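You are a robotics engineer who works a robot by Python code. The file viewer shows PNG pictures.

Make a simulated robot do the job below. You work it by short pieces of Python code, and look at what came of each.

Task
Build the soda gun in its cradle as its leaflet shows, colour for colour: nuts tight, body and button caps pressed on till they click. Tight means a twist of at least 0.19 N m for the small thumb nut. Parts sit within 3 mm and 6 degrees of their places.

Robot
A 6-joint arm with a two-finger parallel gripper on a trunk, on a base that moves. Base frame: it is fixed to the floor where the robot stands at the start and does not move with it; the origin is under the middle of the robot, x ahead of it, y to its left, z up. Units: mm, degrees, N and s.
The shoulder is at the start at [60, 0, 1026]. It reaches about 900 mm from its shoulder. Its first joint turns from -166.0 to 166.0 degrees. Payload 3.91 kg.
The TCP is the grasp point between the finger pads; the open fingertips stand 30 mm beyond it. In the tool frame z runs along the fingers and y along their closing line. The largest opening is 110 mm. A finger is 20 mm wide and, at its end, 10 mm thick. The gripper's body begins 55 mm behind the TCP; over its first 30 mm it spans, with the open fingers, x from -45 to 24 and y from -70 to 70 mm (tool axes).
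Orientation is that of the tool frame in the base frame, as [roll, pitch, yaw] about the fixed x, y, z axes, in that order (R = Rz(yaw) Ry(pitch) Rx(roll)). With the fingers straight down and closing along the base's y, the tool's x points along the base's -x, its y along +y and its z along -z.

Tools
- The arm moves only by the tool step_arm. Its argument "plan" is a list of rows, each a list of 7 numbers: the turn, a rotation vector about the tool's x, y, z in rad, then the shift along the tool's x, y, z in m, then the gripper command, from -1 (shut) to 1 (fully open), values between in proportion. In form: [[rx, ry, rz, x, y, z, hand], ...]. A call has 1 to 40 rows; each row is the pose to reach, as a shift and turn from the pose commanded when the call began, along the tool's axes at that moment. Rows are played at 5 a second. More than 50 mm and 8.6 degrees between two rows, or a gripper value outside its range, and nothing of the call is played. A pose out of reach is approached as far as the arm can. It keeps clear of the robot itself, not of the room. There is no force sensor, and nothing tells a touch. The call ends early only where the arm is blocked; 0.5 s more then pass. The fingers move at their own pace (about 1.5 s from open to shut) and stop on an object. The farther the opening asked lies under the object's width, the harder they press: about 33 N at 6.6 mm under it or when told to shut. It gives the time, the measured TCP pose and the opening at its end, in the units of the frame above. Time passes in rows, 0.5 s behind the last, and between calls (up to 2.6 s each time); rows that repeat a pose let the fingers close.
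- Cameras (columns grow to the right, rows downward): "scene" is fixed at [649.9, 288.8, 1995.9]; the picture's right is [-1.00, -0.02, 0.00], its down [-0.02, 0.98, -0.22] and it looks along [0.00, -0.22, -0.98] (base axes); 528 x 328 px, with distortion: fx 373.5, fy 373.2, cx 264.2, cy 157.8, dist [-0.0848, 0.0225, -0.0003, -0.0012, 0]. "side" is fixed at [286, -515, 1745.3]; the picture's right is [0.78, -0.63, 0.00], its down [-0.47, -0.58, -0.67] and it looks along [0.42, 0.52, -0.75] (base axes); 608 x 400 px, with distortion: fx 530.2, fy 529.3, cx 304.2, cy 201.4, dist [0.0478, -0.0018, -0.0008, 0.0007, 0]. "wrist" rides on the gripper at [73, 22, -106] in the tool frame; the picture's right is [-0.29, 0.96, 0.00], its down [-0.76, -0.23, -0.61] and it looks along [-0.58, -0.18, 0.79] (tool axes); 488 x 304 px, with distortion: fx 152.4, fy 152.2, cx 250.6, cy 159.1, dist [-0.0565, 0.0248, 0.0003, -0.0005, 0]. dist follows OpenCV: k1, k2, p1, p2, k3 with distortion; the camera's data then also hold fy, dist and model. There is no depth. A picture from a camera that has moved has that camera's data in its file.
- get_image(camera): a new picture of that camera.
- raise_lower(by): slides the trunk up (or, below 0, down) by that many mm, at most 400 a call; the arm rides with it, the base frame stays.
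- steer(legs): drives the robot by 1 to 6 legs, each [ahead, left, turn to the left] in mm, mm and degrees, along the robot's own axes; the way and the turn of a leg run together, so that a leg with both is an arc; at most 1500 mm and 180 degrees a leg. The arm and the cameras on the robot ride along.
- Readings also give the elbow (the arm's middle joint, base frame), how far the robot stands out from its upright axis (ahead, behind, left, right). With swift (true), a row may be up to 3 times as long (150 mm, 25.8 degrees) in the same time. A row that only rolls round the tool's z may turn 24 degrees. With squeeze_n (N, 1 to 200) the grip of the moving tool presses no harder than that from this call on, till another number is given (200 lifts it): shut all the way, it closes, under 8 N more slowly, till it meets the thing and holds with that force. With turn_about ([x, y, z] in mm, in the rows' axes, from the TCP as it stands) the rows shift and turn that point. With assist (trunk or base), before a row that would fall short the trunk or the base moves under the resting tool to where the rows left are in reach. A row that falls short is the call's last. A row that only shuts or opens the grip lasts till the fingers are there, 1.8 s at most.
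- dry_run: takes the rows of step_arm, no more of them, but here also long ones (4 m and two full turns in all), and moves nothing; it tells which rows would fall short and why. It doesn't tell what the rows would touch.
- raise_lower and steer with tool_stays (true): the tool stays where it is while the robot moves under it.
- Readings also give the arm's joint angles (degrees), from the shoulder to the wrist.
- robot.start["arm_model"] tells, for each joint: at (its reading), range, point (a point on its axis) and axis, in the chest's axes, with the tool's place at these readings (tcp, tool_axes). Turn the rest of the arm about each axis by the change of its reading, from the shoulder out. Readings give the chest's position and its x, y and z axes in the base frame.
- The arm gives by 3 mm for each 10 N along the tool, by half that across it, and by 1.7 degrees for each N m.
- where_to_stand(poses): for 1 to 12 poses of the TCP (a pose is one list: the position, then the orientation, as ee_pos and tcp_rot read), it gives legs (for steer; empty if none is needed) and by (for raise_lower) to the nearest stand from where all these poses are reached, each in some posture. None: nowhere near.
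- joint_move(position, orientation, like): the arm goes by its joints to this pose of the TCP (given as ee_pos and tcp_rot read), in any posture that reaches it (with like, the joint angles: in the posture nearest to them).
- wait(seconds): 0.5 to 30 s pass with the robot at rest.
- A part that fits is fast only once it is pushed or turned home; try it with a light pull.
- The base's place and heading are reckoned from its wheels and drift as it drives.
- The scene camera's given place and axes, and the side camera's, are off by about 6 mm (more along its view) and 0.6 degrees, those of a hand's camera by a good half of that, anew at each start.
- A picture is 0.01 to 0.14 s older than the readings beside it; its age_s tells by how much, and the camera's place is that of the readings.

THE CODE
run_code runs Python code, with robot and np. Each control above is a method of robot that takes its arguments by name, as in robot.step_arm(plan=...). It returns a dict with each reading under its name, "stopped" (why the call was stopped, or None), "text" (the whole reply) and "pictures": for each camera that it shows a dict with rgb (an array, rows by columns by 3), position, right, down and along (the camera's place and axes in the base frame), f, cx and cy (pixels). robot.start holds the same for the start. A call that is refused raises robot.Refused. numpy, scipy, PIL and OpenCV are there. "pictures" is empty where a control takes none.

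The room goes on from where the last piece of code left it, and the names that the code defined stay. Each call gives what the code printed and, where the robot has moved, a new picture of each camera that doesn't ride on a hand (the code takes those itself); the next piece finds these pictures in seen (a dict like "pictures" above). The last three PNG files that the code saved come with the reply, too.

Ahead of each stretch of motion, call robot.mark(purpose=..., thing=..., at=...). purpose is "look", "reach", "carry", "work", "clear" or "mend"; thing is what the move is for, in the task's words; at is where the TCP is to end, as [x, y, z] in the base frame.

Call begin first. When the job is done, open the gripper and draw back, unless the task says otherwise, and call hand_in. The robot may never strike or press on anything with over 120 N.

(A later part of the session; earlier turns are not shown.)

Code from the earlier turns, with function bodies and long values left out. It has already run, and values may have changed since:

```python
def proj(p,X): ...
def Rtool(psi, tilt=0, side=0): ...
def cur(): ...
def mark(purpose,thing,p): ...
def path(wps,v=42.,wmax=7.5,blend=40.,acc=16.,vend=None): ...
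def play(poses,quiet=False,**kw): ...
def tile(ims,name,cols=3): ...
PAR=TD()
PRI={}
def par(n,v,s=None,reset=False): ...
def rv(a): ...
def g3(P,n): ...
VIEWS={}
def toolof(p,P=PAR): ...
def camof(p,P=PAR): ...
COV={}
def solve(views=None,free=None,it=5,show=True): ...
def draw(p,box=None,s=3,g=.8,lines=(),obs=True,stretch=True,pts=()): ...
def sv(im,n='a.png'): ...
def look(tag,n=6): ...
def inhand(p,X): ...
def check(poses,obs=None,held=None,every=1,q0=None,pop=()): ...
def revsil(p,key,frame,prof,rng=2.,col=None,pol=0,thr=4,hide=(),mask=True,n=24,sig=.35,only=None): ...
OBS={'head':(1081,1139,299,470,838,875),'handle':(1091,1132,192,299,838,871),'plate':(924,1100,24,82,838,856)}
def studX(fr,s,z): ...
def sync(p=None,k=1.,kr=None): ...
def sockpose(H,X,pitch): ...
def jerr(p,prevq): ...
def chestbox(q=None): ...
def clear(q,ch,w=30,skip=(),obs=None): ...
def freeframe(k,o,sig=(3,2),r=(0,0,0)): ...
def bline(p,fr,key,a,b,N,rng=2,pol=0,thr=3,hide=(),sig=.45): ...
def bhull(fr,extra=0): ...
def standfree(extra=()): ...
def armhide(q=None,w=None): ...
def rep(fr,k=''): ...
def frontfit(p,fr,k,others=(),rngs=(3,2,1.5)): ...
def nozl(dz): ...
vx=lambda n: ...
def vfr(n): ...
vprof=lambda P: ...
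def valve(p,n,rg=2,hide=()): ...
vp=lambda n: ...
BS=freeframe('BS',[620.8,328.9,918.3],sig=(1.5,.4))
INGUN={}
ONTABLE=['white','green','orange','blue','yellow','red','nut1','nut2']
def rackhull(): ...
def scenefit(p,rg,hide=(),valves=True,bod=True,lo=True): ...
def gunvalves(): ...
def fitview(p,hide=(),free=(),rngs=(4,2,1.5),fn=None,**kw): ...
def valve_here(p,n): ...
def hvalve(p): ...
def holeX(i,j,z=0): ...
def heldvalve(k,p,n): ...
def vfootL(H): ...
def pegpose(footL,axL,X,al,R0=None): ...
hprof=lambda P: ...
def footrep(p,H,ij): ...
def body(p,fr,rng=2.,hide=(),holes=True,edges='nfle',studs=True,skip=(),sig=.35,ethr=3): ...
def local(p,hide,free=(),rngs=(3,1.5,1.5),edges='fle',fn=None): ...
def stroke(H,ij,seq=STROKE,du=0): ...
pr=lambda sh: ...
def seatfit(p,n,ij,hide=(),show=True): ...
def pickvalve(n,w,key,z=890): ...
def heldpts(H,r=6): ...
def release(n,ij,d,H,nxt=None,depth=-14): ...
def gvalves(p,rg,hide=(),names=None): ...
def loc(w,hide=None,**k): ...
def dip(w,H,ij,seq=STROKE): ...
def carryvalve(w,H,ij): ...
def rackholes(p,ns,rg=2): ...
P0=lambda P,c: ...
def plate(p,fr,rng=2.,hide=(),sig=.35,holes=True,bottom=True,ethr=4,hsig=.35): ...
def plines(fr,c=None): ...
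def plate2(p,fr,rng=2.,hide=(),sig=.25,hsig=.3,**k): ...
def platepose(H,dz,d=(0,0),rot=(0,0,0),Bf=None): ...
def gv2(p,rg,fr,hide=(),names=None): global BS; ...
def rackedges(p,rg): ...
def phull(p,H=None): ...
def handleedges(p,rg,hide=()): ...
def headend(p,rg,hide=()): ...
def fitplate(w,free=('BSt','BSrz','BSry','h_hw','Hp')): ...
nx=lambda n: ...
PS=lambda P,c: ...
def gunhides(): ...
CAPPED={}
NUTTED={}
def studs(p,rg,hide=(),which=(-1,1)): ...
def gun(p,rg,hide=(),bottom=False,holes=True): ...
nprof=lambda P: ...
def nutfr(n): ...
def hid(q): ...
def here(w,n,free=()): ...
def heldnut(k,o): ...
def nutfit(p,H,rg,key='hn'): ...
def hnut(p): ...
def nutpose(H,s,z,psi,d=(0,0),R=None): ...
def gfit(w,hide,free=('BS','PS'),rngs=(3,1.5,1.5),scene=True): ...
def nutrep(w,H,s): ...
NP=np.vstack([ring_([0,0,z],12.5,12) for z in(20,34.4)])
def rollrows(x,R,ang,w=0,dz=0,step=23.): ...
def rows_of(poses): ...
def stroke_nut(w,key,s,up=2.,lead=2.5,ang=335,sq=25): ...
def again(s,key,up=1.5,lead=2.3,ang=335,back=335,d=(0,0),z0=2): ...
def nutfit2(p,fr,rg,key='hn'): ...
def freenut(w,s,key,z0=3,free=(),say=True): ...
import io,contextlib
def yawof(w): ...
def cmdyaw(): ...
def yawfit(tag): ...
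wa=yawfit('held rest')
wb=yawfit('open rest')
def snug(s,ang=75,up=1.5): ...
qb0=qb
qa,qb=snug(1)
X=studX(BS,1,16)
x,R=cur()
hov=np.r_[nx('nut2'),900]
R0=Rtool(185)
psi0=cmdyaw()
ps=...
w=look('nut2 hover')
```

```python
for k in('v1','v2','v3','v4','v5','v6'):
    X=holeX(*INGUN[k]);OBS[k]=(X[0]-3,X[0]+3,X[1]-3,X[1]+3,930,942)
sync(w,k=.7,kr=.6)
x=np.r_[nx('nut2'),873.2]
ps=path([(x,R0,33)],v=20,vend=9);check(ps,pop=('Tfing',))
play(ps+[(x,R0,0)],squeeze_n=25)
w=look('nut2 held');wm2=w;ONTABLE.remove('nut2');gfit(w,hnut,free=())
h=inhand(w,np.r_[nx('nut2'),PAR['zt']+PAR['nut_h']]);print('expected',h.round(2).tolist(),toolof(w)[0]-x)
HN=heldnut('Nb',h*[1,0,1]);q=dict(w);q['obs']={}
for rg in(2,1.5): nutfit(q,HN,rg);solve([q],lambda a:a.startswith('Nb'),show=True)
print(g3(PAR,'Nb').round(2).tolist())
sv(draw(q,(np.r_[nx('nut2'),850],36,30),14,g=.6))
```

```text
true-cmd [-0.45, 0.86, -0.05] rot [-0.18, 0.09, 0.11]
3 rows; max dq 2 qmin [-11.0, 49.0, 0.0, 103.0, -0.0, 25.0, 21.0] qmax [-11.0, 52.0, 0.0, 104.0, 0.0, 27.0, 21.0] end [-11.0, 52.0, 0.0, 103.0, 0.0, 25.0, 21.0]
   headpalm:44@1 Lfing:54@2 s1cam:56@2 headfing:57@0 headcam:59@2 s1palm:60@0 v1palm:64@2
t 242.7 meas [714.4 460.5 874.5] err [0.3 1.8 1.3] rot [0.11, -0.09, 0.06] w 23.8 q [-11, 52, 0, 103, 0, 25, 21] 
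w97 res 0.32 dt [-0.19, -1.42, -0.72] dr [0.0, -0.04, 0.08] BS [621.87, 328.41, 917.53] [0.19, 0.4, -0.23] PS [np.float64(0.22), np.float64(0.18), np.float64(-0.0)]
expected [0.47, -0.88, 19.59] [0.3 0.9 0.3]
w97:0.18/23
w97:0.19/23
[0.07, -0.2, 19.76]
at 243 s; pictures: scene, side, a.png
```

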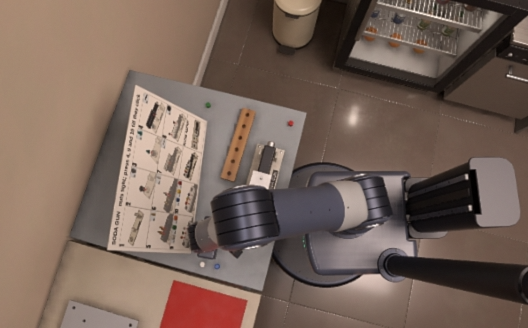

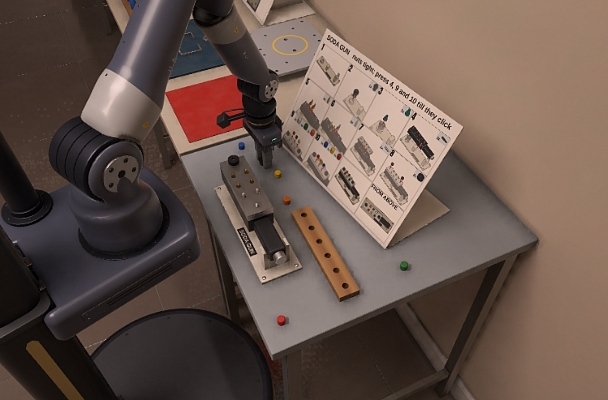

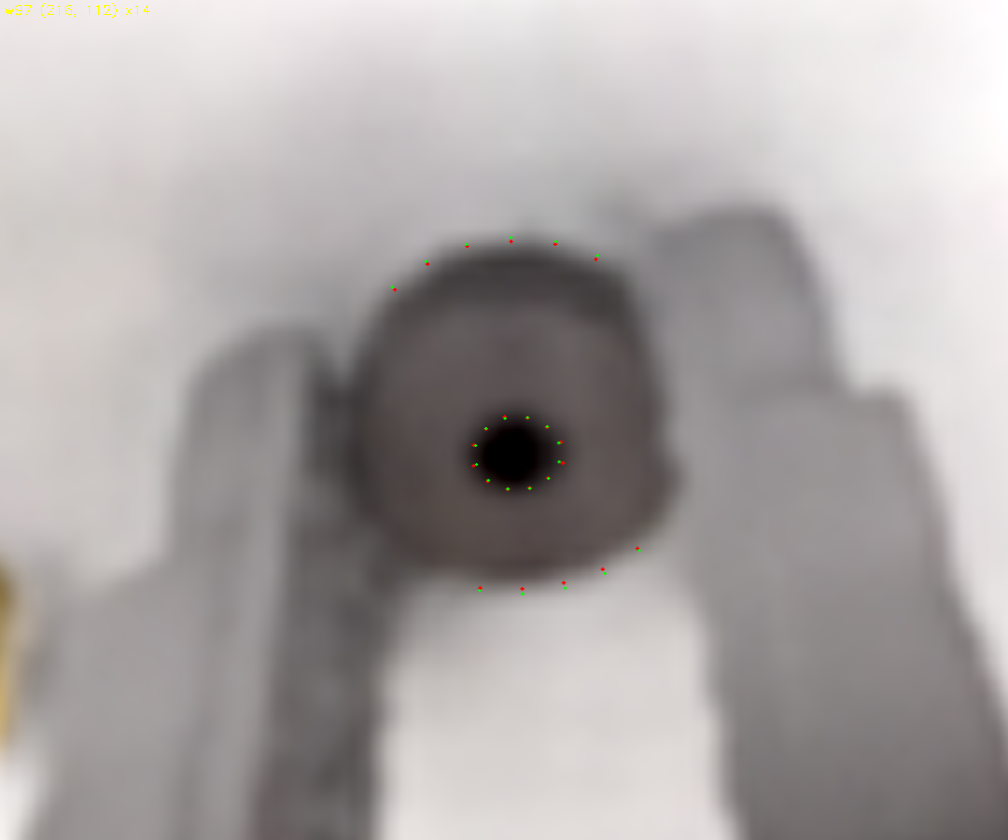

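```python
sync(w,k=.4,kr=.4);x,R=cur();ph,Rh=nutpose(HN,-1,17,340)
ps=path([(x+[0,-4,60],Rtool(205),0),([690,380,1005],Rtool(255),0),(ph+[8,14,18],Rtool(325),0),(ph,Rh,0)],vend=12,wmax=8.3,acc=22,blend=40)
check(ps,held=NP,pop=('Tfing','Theld'))
mark('carry','thumb nut',nutpose(HN,-1,0,340)[0])
play(ps)
w=look('nut2 over');wm3=w;gfit(w,hnut);nutrep(w,HN,-1)
sv(draw(w,(250,90,110,80),7))
```

```text
true-cmd [0.32, 0.87, 0.31] rot [0.16, -0.21, 0.15]
22 rows; max dq 10 qmin [-11.0, 20.0, 0.0, 104.0, 0.0, 26.0, -167.0] qmax [22.0, 51.0, 0.0, 128.0, 0.0, 40.0, 18.0] end [22.0, 22.0, 0.0, 128.0, 0.0, 30.0, -167.0]
   s2held:8@21 s2fing:8@21 headheld:16@21 headfing:20@21 v2held:23@19 v5held:24@20 v5fing:25@21
t 247.8 meas [620.2 261.5 985.3] err [-1.5  1.4  1. ] rot [0.13, 0.06, -0.04] w 23.8 q [22, 22, 0, 128, 0, 30, -167] 
w98 res 0.26 dt [-0.04, -2.69, -0.73] dr [0.03, 0.0, -0.29] BS [621.41, 327.49, 917.69] [0.24, 0.42, -0.28] PS [np.float64(0.1), np.float64(-0.05), np.float64(-0.02)]
nut underside - stud base [-0.61, -0.15, 17.72]
at 248 s; pictures: scene, side, a.png
```

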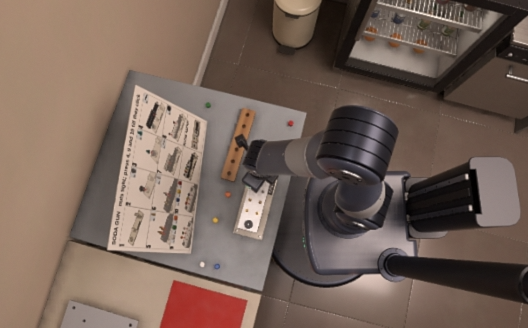

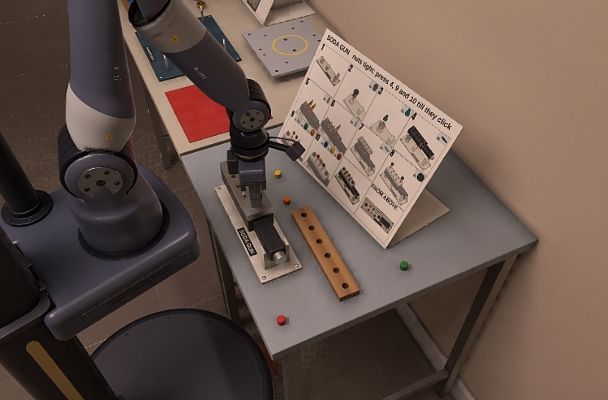

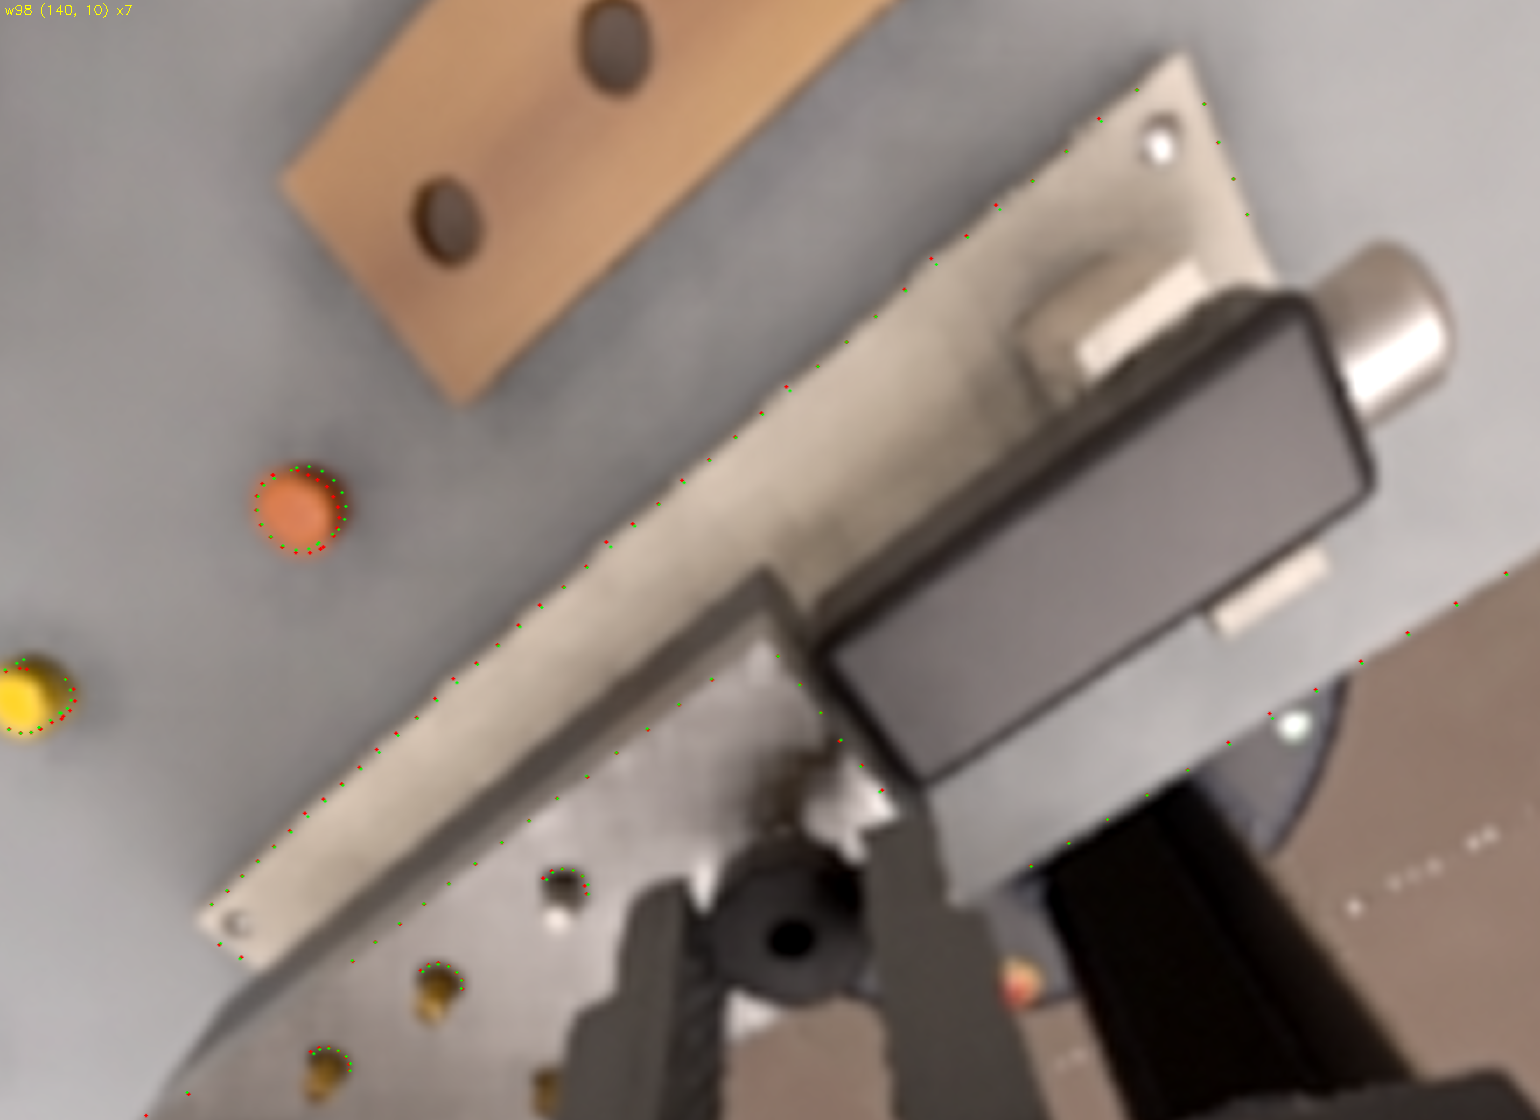

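```python
sync(w,k=1,kr=.5)
play([(*nutpose(HN,-1,z,340),0) for z in(14.5,12,10,8.5)])
w=look('nut2 on');wm4=w;gfit(w,hnut);d=nutrep(w,HN,-1)
sv(draw(w,(250,125,90,60),7,g=.6))
```

```text
true-cmd [-1.22, -1.11, 0.82] rot [0.13, 0.03, -0.27]
t 248.8 meas [621.3 262.2 975.7] err [ 0.2  2.9 -0.2] rot [0.13, 0.06, -0.24] w 23.8 q [21, 24, 0, 128, 0, 28, -166] 
w99 res 0.26 dt [-0.41, -3.05, 1.12] dr [0.05, 0.0, 0.0] BS [621.45, 327.66, 917.63] [0.23, 0.34, -0.31] PS [np.float64(0.11), np.float64(-0.01), np.float64(-0.03)]
nut underside - stud base [-0.0, -0.08, 9.63]
at 249 s; pictures: scene, side, a.png
```

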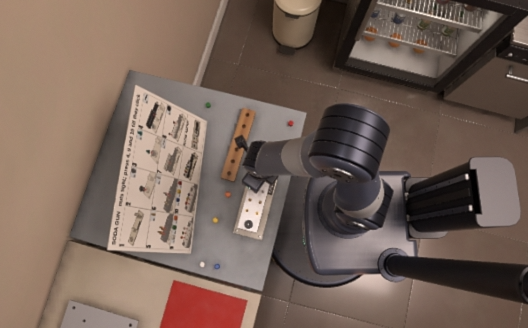

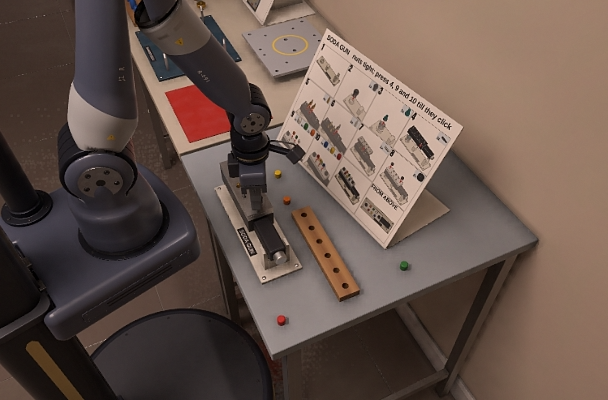

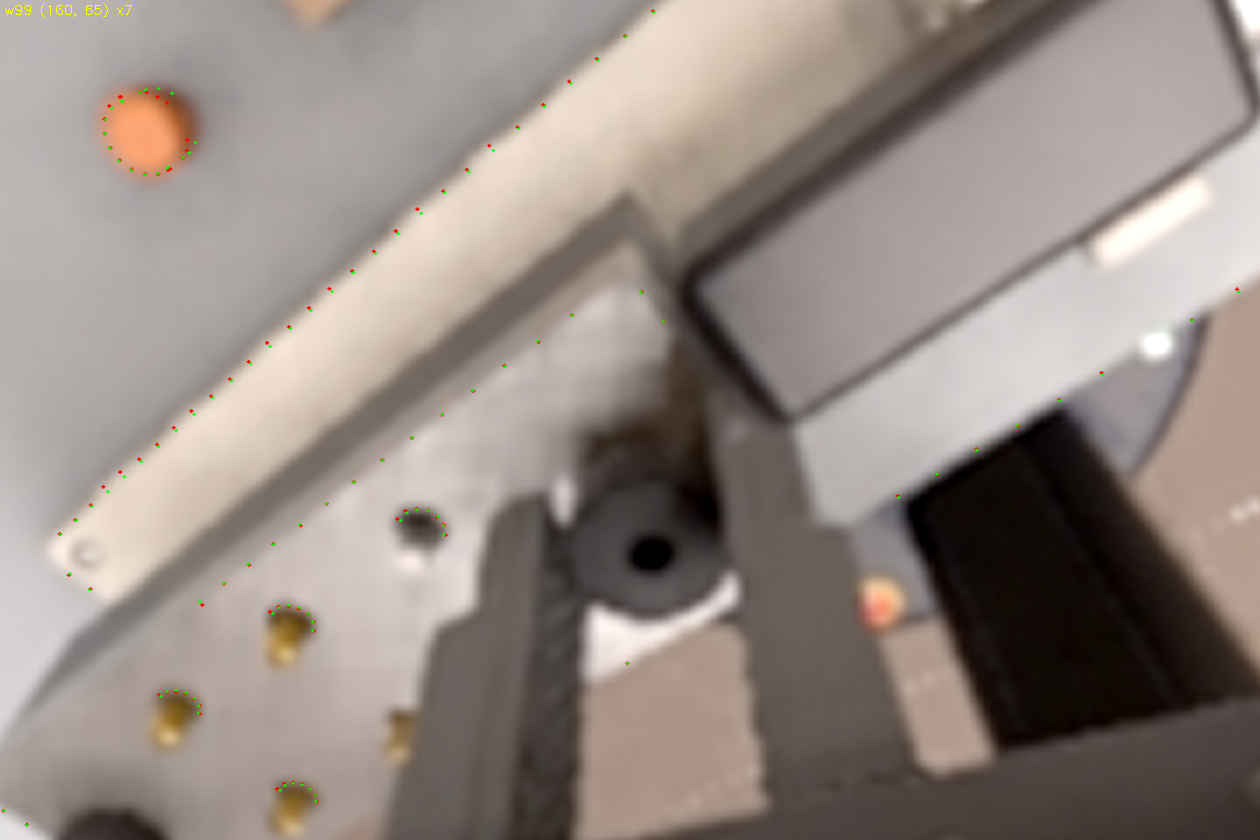

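```python
x,R=cur();mark('work','thumb nut',x-[0,0,7])
ps=[(x-[0,0,z],R@rv([0,0,a]),0) for z,a in((1.5,7),(3,15),(4.5,23),(6,31),(7,39))]
ps+=rollrows(ps[-1][0],ps[-1][1],295)
play(ps)
NUTTED[-1]='nut2'
w=look('nut2 t1');wm5=w;gfit(w,hnut);d=nutrep(w,HN,-1);q=freenut(w,-1,'Fa',4)
sv(draw(q,(250,125,60,45),10,g=.6))
```

```text
t 252.9 meas [621.4 261.1 970.5] err [0.3 1.9 1.6] rot [-0.12, 0.19, -0.34] w 23.6 q [22, 25, 0, 128, 0, 28, 168] 
w100 res 0.25 dt [-0.31, -2.41, 0.89] dr [0.02, 0.05, 0.43] BS [621.51, 327.24, 917.71] [0.27, 0.29, -0.1] PS [np.float64(0.13), np.float64(-0.11), np.float64(0.04)]
nut underside - stud base [-0.34, 0.1, 3.82]
w100 underside over plate 4.29 top in hand [0.48, -0.04, 19.29] w 23.6 facet amp 0.03 px, angle 7.8 (vs hand 1.7)
at 253 s; pictures: scene, side, a.png
```

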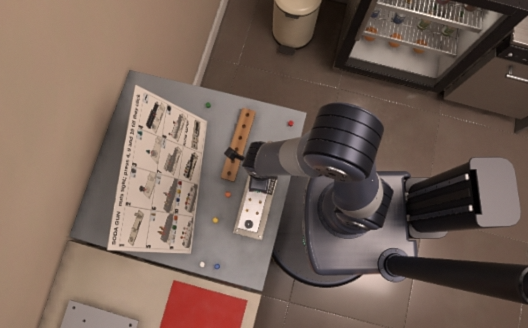

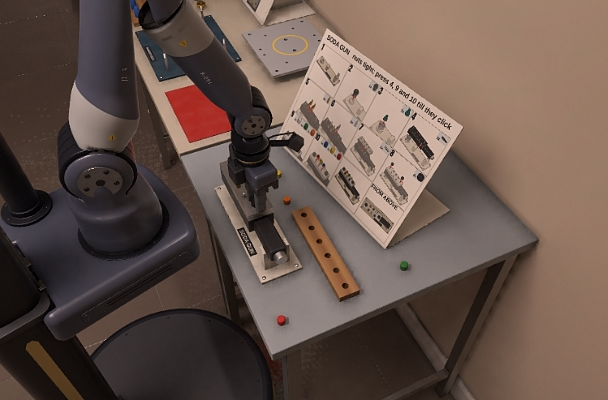

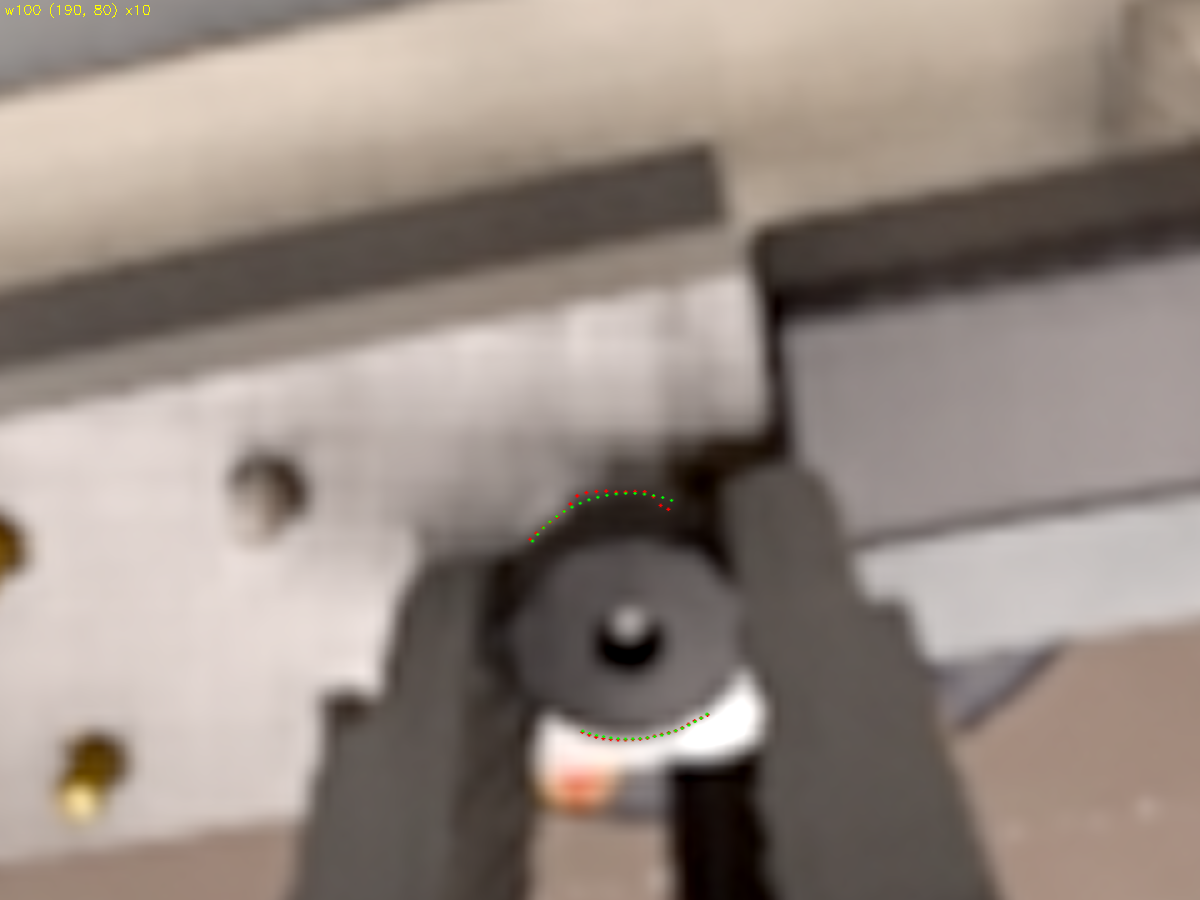

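```python
w=again(-1,'Fb',up=1.4,lead=2.3,z0=3.2,d=(.1,0))
if 1.5<PAR['Fbz']<4.6: w=again(-1,'Fc',up=1.4,lead=2.3,z0=2.3)
```

```text
t 260.7 meas [620.7 260.2 968.4] err [-0.5  1.   0.4] rot [-0.1, -0.01, -0.14] w 23.4 q [22, 26, 0, 128, 0, 26, 168] 
w101 res 0.23 dt [0.05, -2.02, 0.35] dr [-0.01, 0.03, 0.55] BS [621.47, 327.17, 917.73] [0.28, 0.31, -0.17] PS [np.float64(0.12), np.float64(-0.13), np.float64(0.02)]
w101 underside over plate 3.51 top in hand [0.0, -0.1, 17.45] w 23.4 facet amp 0.04 px, angle 6.0 (vs hand 29.5)
tool [621.51, 258.96, 968.6] cmd z 968.0
t 268.5 meas [620.4 260.1 967.9] err [-0.8  0.9  0.8] rot [0.0, 0.0, -0.04] w 22.3 q [22, 26, 0, 128, 0, 26, 167] 
w102 res 0.25 dt [0.26, -2.16, 0.07] dr [0.09, 0.05, 0.11] BS [621.48, 327.23, 917.74] [0.26, 0.31, -0.23] PS [np.float64(0.12), np.float64(-0.11), np.float64(-0.0)]
w102 underside over plate 2.8 top in hand [0.18, -0.11, 17.62] w 22.3 facet amp 0.06 px, angle 12.7 (vs hand 6.6)
tool [621.3, 258.99, 968.09] cmd z 967.1
at 268 s; pictures: scene, side, a.png
```

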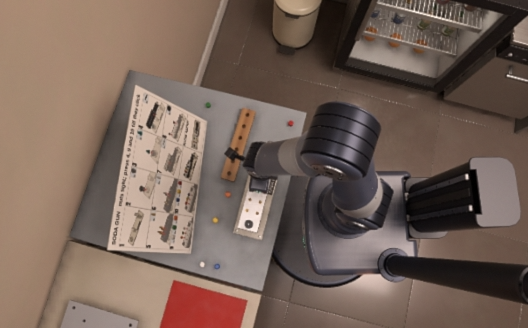

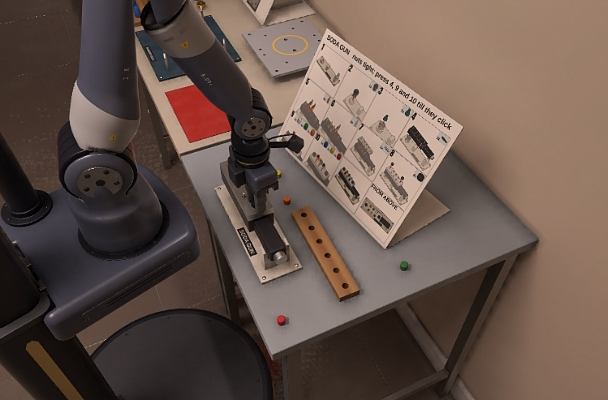

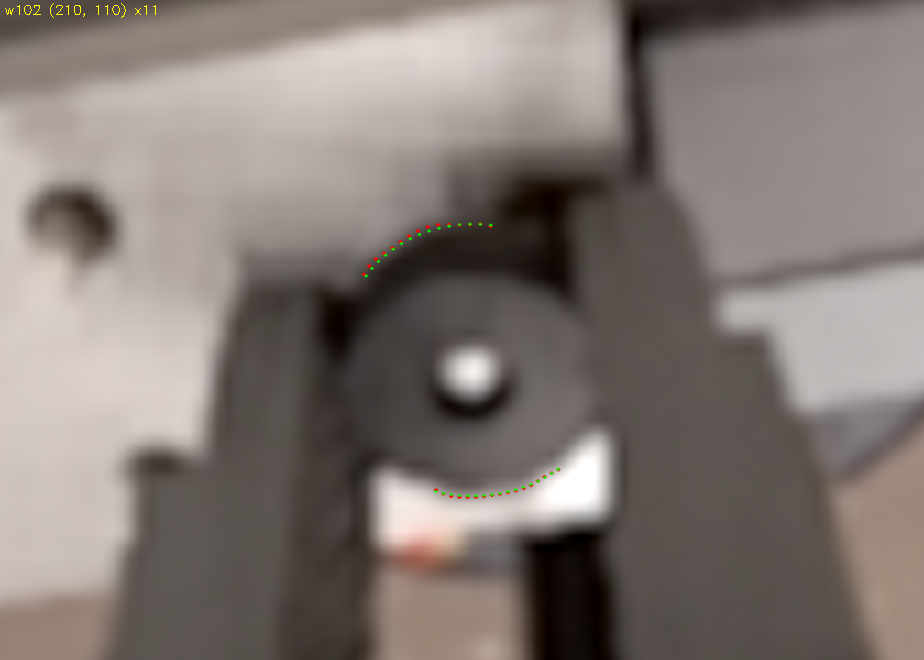

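```python
def again(s,key,up=1.4,lead=2.3,ang=335,back=335,d=(0,0),z0=2):
    x,R=cur();x=x+[d[0],d[1],up];ps=[(x,R,32)]+rollrows(x,R,-back,32);R2=ps[-1][1];x2=x-[0,0,lead]
    play(ps+[(x,R2,0),(x2,R2,0)]+rollrows(x2,R2,ang-6,step=23.6)+[(x2,R2@rv([0,0,ang]),0)])
    w=yawfit('nut turn');q=freenut(w,s,key,z0);print('tool',toolof(w)[0].round(2).tolist(),'cmd z',round(x2[2],1))
    sv(draw(q,(252,140,42,30),11,g=.6));return w
w=again(-1,'Fd',up=1.7,z0=2)
```

```text
t 276.1 meas [621.  261.5 968.1] err [-0.2  2.3  1.6] rot [0.1, 0.01, -0.04] w 24.1 q [22, 26, 0, 128, 0, 26, 167] 
w103 res 0.24 dt [0.39, -2.86, -0.27] dr [-0.01, 0.03, 0.31] BS [621.5, 327.22, 917.78] [0.3, 0.28, -0.17] PS [np.float64(0.13), np.float64(-0.12), np.float64(0.02)]
   true-cmd yaw 0.24 +-0.02
w103 underside over plate 2.1 top in hand [-0.41, -0.06, 17.92] w 24.1 facet amp 0.09 px, angle 5.9 (vs hand 29.7)
tool [621.96, 259.07, 967.67] cmd z 966.5
at 276 s; pictures: scene, side, a.png
```

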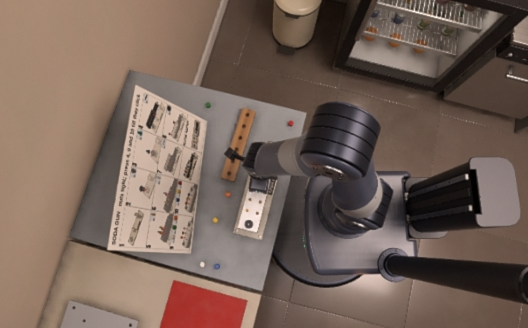

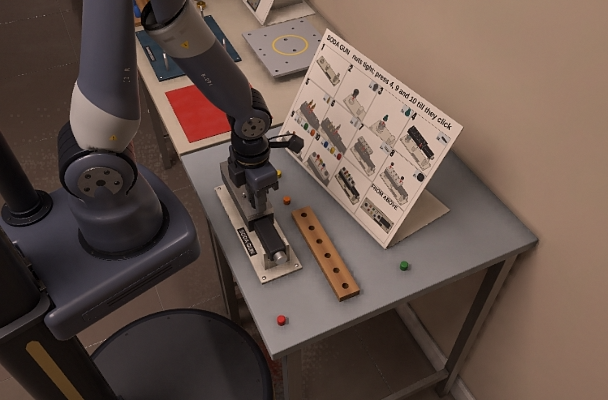

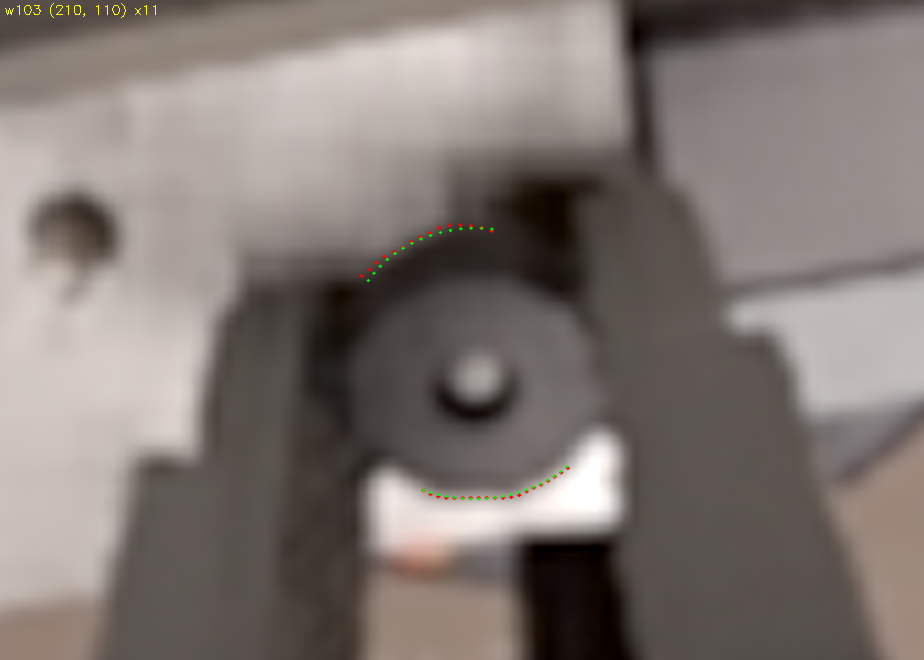

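```python
w=again(-1,'Fe',up=1.5,z0=1.2)
```

```text
t 284.0 meas [622.2 260.8 965.2] err [ 1.   1.5 -0.5] rot [0.3, 0.03, -0.24] w 23.3 q [22, 26, 0, 128, 0, 26, 167] 
w104 res 0.25 dt [-0.58, -2.11, 0.43] dr [-0.07, -0.03, -0.07] BS [622.33, 327.25, 917.88] [0.28, 0.6, -0.34] PS [np.float64(0.33), np.float64(-0.11), np.float64(-0.04)]
   true-cmd yaw -0.33 +-0.02
w104 underside over plate 1.39 top in hand [1.22, -0.02, 17.21] w 23.3 facet amp 0.19 px, angle 19.0 (vs hand 13.3)
tool [621.18, 258.93, 966.39] cmd z 965.7
at 284 s; pictures: scene, side, a.png
```

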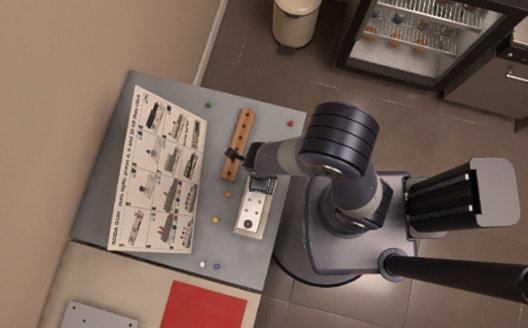

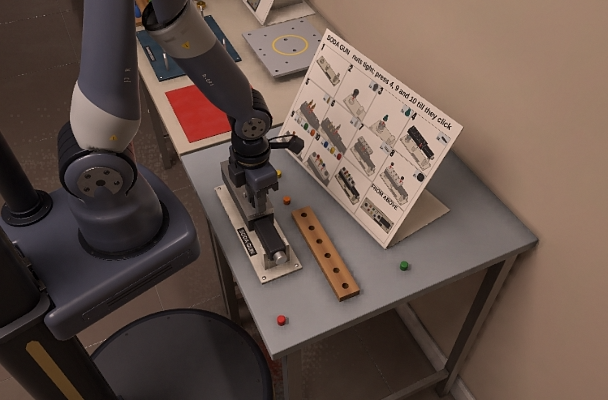

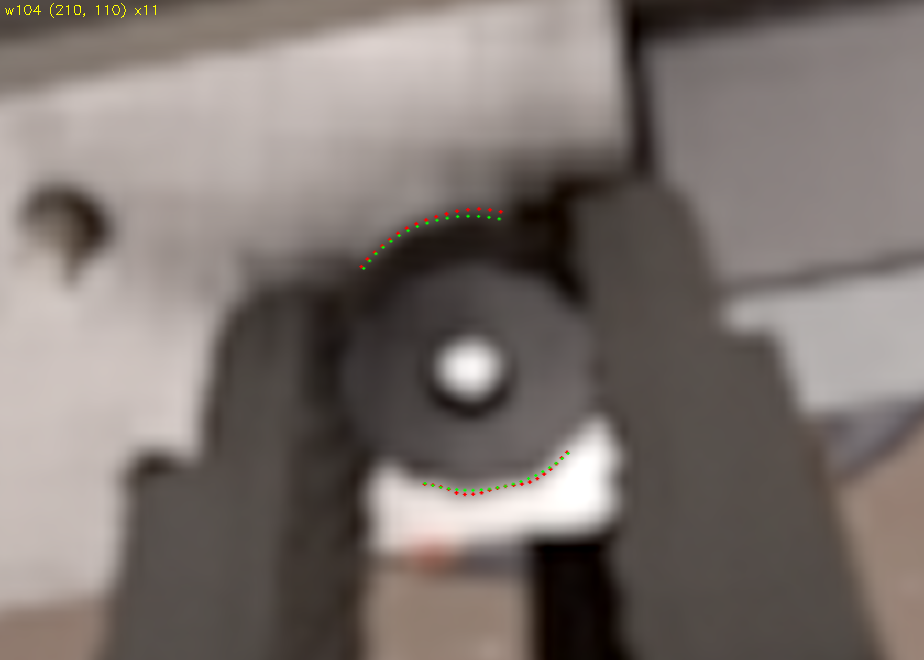

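```python
def snug(s,ang=75,up=1.,d=(0,0)):
    x,R=cur();x=x+[d[0],d[1],up];ps=[(x,R,32)]+rollrows(x,R,-ang,32);R2=ps[-1][1];x2=x-[0,0,up]
    play(ps+[(x,R2,0),(x2,R2,0)]+rollrows(x2,R2,ang-9,step=16)+[(x2,R2@rv([0,0,a]),0) for a in(ang-3,ang)])
    wa=yawfit('held rest');qa=freenut(wa,s,'Fk',.5)
    x,R=cur();play([(x,R,32)])
    wb=yawfit('open rest');qb=freenut(wb,s,'Fk',.5);return qa,qb
x,R=cur();play([(x,R,32)])
wb=yawfit('open rest');qb0=freenut(wb,-1,'Fk',1)
sv(draw(qb0,(253,142,20,20),16,g=.6,obs=False))
```

```text
t 285.3 meas [622.5 261.8 964.6] err [ 1.3  2.6 -1.1] rot [0.08, 0.21, 0.06] w 32.3 q [22, 26, 0, 128, 0, 26, 167] 
w105 res 0.25 dt [-0.21, -3.72, 0.23] dr [-0.02, 0.05, 0.03] BS [621.22, 327.37, 917.77] [0.29, 0.31, -0.1] PS [np.float64(0.05), np.float64(-0.08), np.float64(0.04)]
   true-cmd yaw 0.12 +-0.02
w105 underside over plate 1.49 top in hand [-0.84, -0.86, 15.81] w 32.3 facet amp 0.16 px, angle 18.5 (vs hand 12.4)
at 285 s; pictures: scene, side, a.png
```

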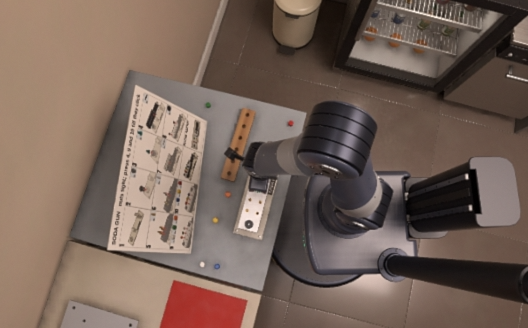

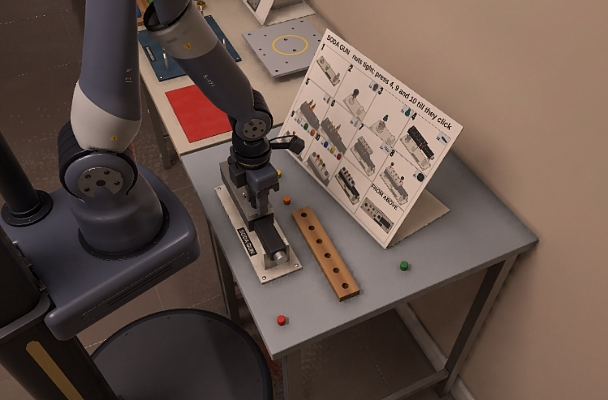

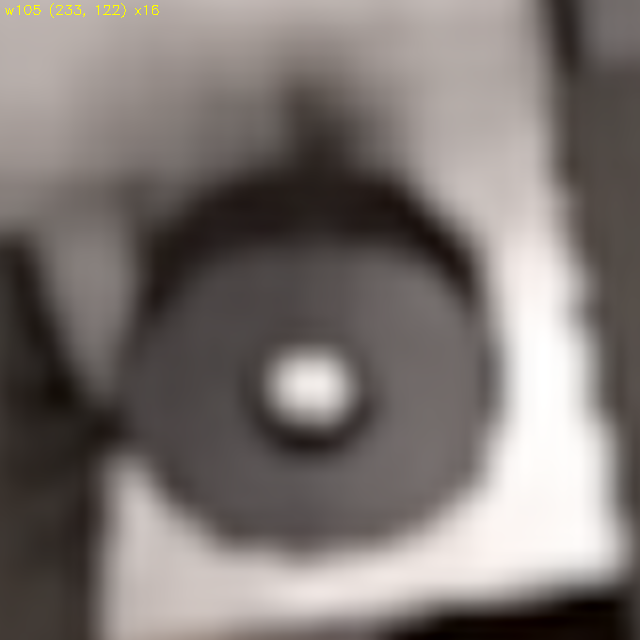

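```python
dd=toolof(wb)[1]@np.array([-.84,-.86,0])*.6
qa,qb=snug(-1,165,up=1.5,d=dd[:2])
tile([draw(q,(253,142,20,20),16,g=.6,obs=False) for q in(qb0,qa,qb)],'a.png',3)
```

```text
t 291.0 meas [621.  262.2 965.5] err [ 0.3  2.5 -0.2] rot [0.09, 0.11, 0.26] w 23.4 q [22, 26, 0, 128, 0, 26, 167] 
w106 res 0.26 dt [0.01, -2.35, 0.15] dr [0.02, -0.05, 0.9] BS [621.98, 327.57, 917.89] [0.27, 0.42, -0.42] PS [np.float64(0.24), np.float64(-0.03), np.float64(-0.07)]
   true-cmd yaw 1.16 +-0.02
w106 underside over plate 1.37 top in hand [0.58, -0.04, 16.14] w 23.4 facet amp 0.09 px, angle 21.2 (vs hand 14.0)
t 291.5 meas [622.7 260.5 964.6] err [ 2.1  0.8 -1.1] rot [0.18, 0.22, -0.04] w 32.6 q [22, 26, 0, 128, 0, 26, 167] 
w107 res 0.24 dt [-0.58, -1.94, 0.88] dr [0.01, -0.02, -0.04] BS [621.63, 327.52, 917.85] [0.28, 0.34, -0.33] PS [np.float64(0.16), np.float64(-0.04), np.float64(-0.04)]
   true-cmd yaw 0.01 +-0.02
w107 underside over plate 1.44 top in hand [-0.48, -0.96, 15.88] w 32.6 facet amp 0.05 px, angle 15.1 (vs hand 9.0)
at 292 s; pictures: scene, side, a.png
```

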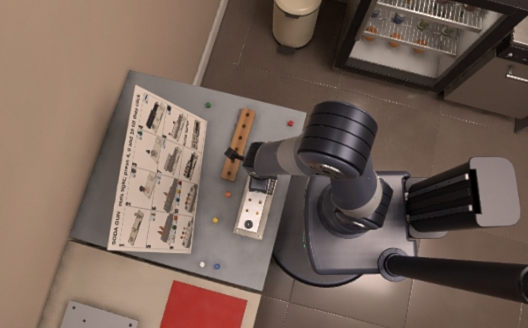

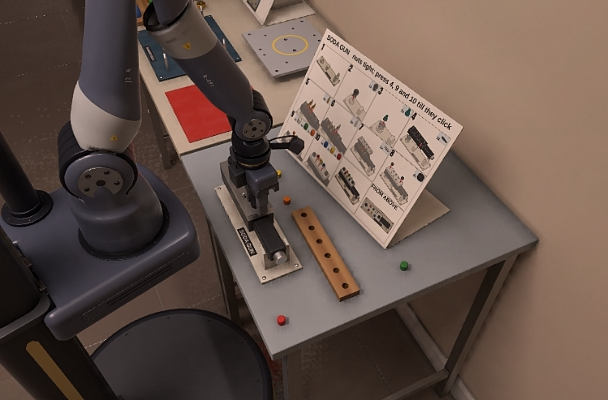

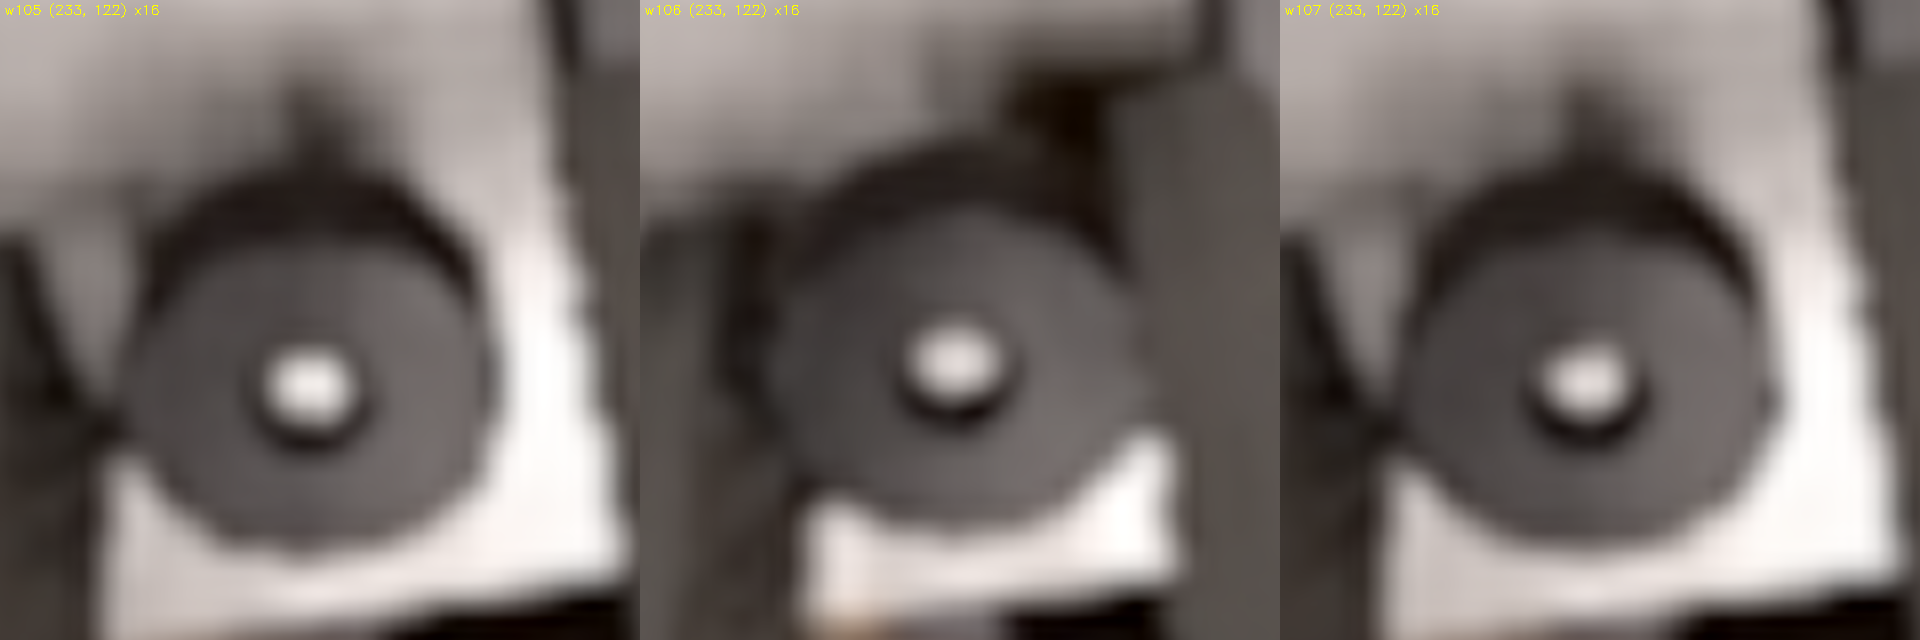

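```python
def tipdepth(p,s):
    with contextlib.redirect_stdout(io.StringIO()): gfit(p,hnut)
    q=freenut(p,s,'Fx',1,say=False);o0,R0_=BS(PAR,None);o=o0+R0_@[PAR['Fxx'],s*68+PAR['Fxy'],16+PAR['Fxz']+PAR['nut_h']];c=camof(p)
    u=proj(c,o)[0];g=p['f64'].mean(-1);yy,xx=np.mgrid[:g.shape[0],:g.shape[1]];m=np.hypot(xx-u[0],yy-u[1]+1.3)<3.4
    base=np.median(g[(np.hypot(xx-u[0],yy-u[1])>5)&(np.hypot(xx-u[0],yy-u[1])<7)]);wt=np.clip(g-base,0,None)*m
    cen=np.array([(wt*xx).sum(),(wt*yy).sum()])/wt.sum();dv=proj(c,o-[0,0,1])[0]-u
    print(p['name'],'z',round(PAR['Fxz'],2),'tip depth',round((cen-u)@dv/(dv@dv),2),'bright',round(wt.sum()))
for nm in('w90','w91','w93','w94','w95'): tipdepth(VIEWS[nm],1)
for nm in('w100','w101','w102','w103','w104','w105','w106','w107'): tipdepth(VIEWS[nm],-1)
```

```text
w90 z 1.05 tip depth 2.6 bright 1442
w91 z 0.56 tip depth 2.42 bright 301
w93 z 0.25 tip depth 2.54 bright 985
w94 z 0.31 tip depth 2.34 bright 841
w95 z 0.35 tip depth 2.72 bright 774
w100 z 4.24 tip depth 4.27 bright 294
code154:6: RuntimeWarning: invalid value encountered in divide
  cen=np.array([(wt*xx).sum(),(wt*yy).sum()])/wt.sum();dv=proj(c,o-[0,0,1])[0]-u
w101 z 3.49 tip depth nan bright 0
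w102 z 2.79 tip depth 3.37 bright 1463
w103 z 2.09 tip depth 3.24 bright 511
w104 z 1.4 tip depth 2.6 bright 2246
w105 z 1.48 tip depth 2.48 bright 1840
w106 z 1.37 tip depth 2.55 bright 1411
w107 z 1.45 tip depth 2.64 bright 1547
at 292 s; pictures: none, as the robot has not moved
```

```python
X=studX(BS,-1,16);OBS['s2']=(X[0]-12.5,X[0]+12.5,X[1]-12.5,X[1]+12.5,934,949)
par('m_top',23.3,1.5,True);par('m_r',2.4,.4,True)
for i in(-1,1):
    for j in(-1,0,1): par(f'm{i}{j}x',0,.35,True);par(f'm{i}{j}y',0,.35,True)
def stems(p,rg,hide=(),fixed=None,which=None):
    for i in(-1,1):
        for j in(-1,0,1):
            if (i,j) in CAPPED or (which is not None and(i,j) not in which): continue
            fr=lambda P,c,i=i,j=j:(lambda o,Rm:(o+Rm@[i*15.05+P[f'm{i}{j}x'],j*32.02+P[f'm{i}{j}y'],0],Rm))(*(fixed or BS(P,c)))
            revsil(p,f'm{i}{j}',fr,lambda P:[(19,P['m_r'],P['m_top'],P['m_r'])],rg,[1,.3,-1.3] if j>=0 else None,thr=3,hide=hide,n=16,sig=.4 if j>=0 else .7);p['obs'].pop(f'm{i}{j}_00',None)
qs=[];keepN=dict(NUTTED)
for nm in('w78','w80','w85','w95','w96','w98','w99','w103','w107'):
    p=VIEWS[nm];i=p['id'];NUTTED.clear();NUTTED.update({s:1 for s,k in((1,80),(-1,100)) if i>=k})
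    with contextlib.redirect_stdout(io.StringIO()): gfit(p,hnut if nm!='w96' else lambda w:[])
    q=dict(p);q['obs']={};q['fx']=BS(PAR,None);q['hd']=hnut(p) if nm!='w96' else [];qs.append(q)
NUTTED.clear();NUTTED.update(keepN)
for it in range(3):
    for q in qs: stems(q,1.5,q['hd'],q['fx'])
    solve(qs,lambda a:a.startswith(('m_','m1','m-1')),show=it==2)
print({k:round(PAR[k],2) for k in PAR if k.startswith(('m_','m1','m-1'))})
print({k:round(PAR[k],2) for k in('cap_h','r_white','r_green','r_orange','r_blue','r_yellow','r_red')},{n:nx(n).round(1).tolist() for n in ONTABLE})
q=qs[4];a=draw(q,(holeX(1,1,20),50,30),8)
tile([a,draw(qs[2],(holeX(0,1,20),50,30),8),draw(VIEWS['w76'],(np.r_[nx('blue'),846],20,15),16,obs=False),draw(VIEWS['w96'],(np.r_[nx('white'),846],20,15),16,obs=False)],'a.png',2)
```

```text
w78:0.30/42 w80:0.23/58 w85:0.34/58 w95:0.28/25 w96:1.11/24 w98:0.12/32 w99:0.16/34 w103:0.15/57 w107:0.14/59
{'m_top': np.float64(23.51), 'm_r': np.float64(2.39), 'm-1-1x': np.float64(0.03), 'm-1-1y': np.float64(-0.23), 'm-10x': np.float64(-0.33), 'm-10y': np.float64(0.43), 'm-11x': np.float64(-0.33), 'm-11y': np.float64(0.5), 'm1-1x': np.float64(-0.44), 'm1-1y': np.float64(-0.23), 'm10x': np.float64(-0.32), 'm10y': np.float64(0.34), 'm11x': np.float64(-0.08), 'm11y': np.float64(0.17)}
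{'cap_h': np.float64(12.79), 'r_white': np.float64(7.66), 'r_green': np.float64(6.5), 'r_orange': np.float64(7.16), 'r_blue': np.float64(7.49), 'r_yellow': np.float64(6.86), 'r_red': np.float64(7.21)} {'white': [728.8, 542.3], 'green': [855.3, 54.1], 'orange': [712.4, 320.6], 'blue': [684.8, 537.7], 'yellow': [727.8, 407.1], 'red': [578.2, 45.8]}
at 292 s; pictures: a.png
```

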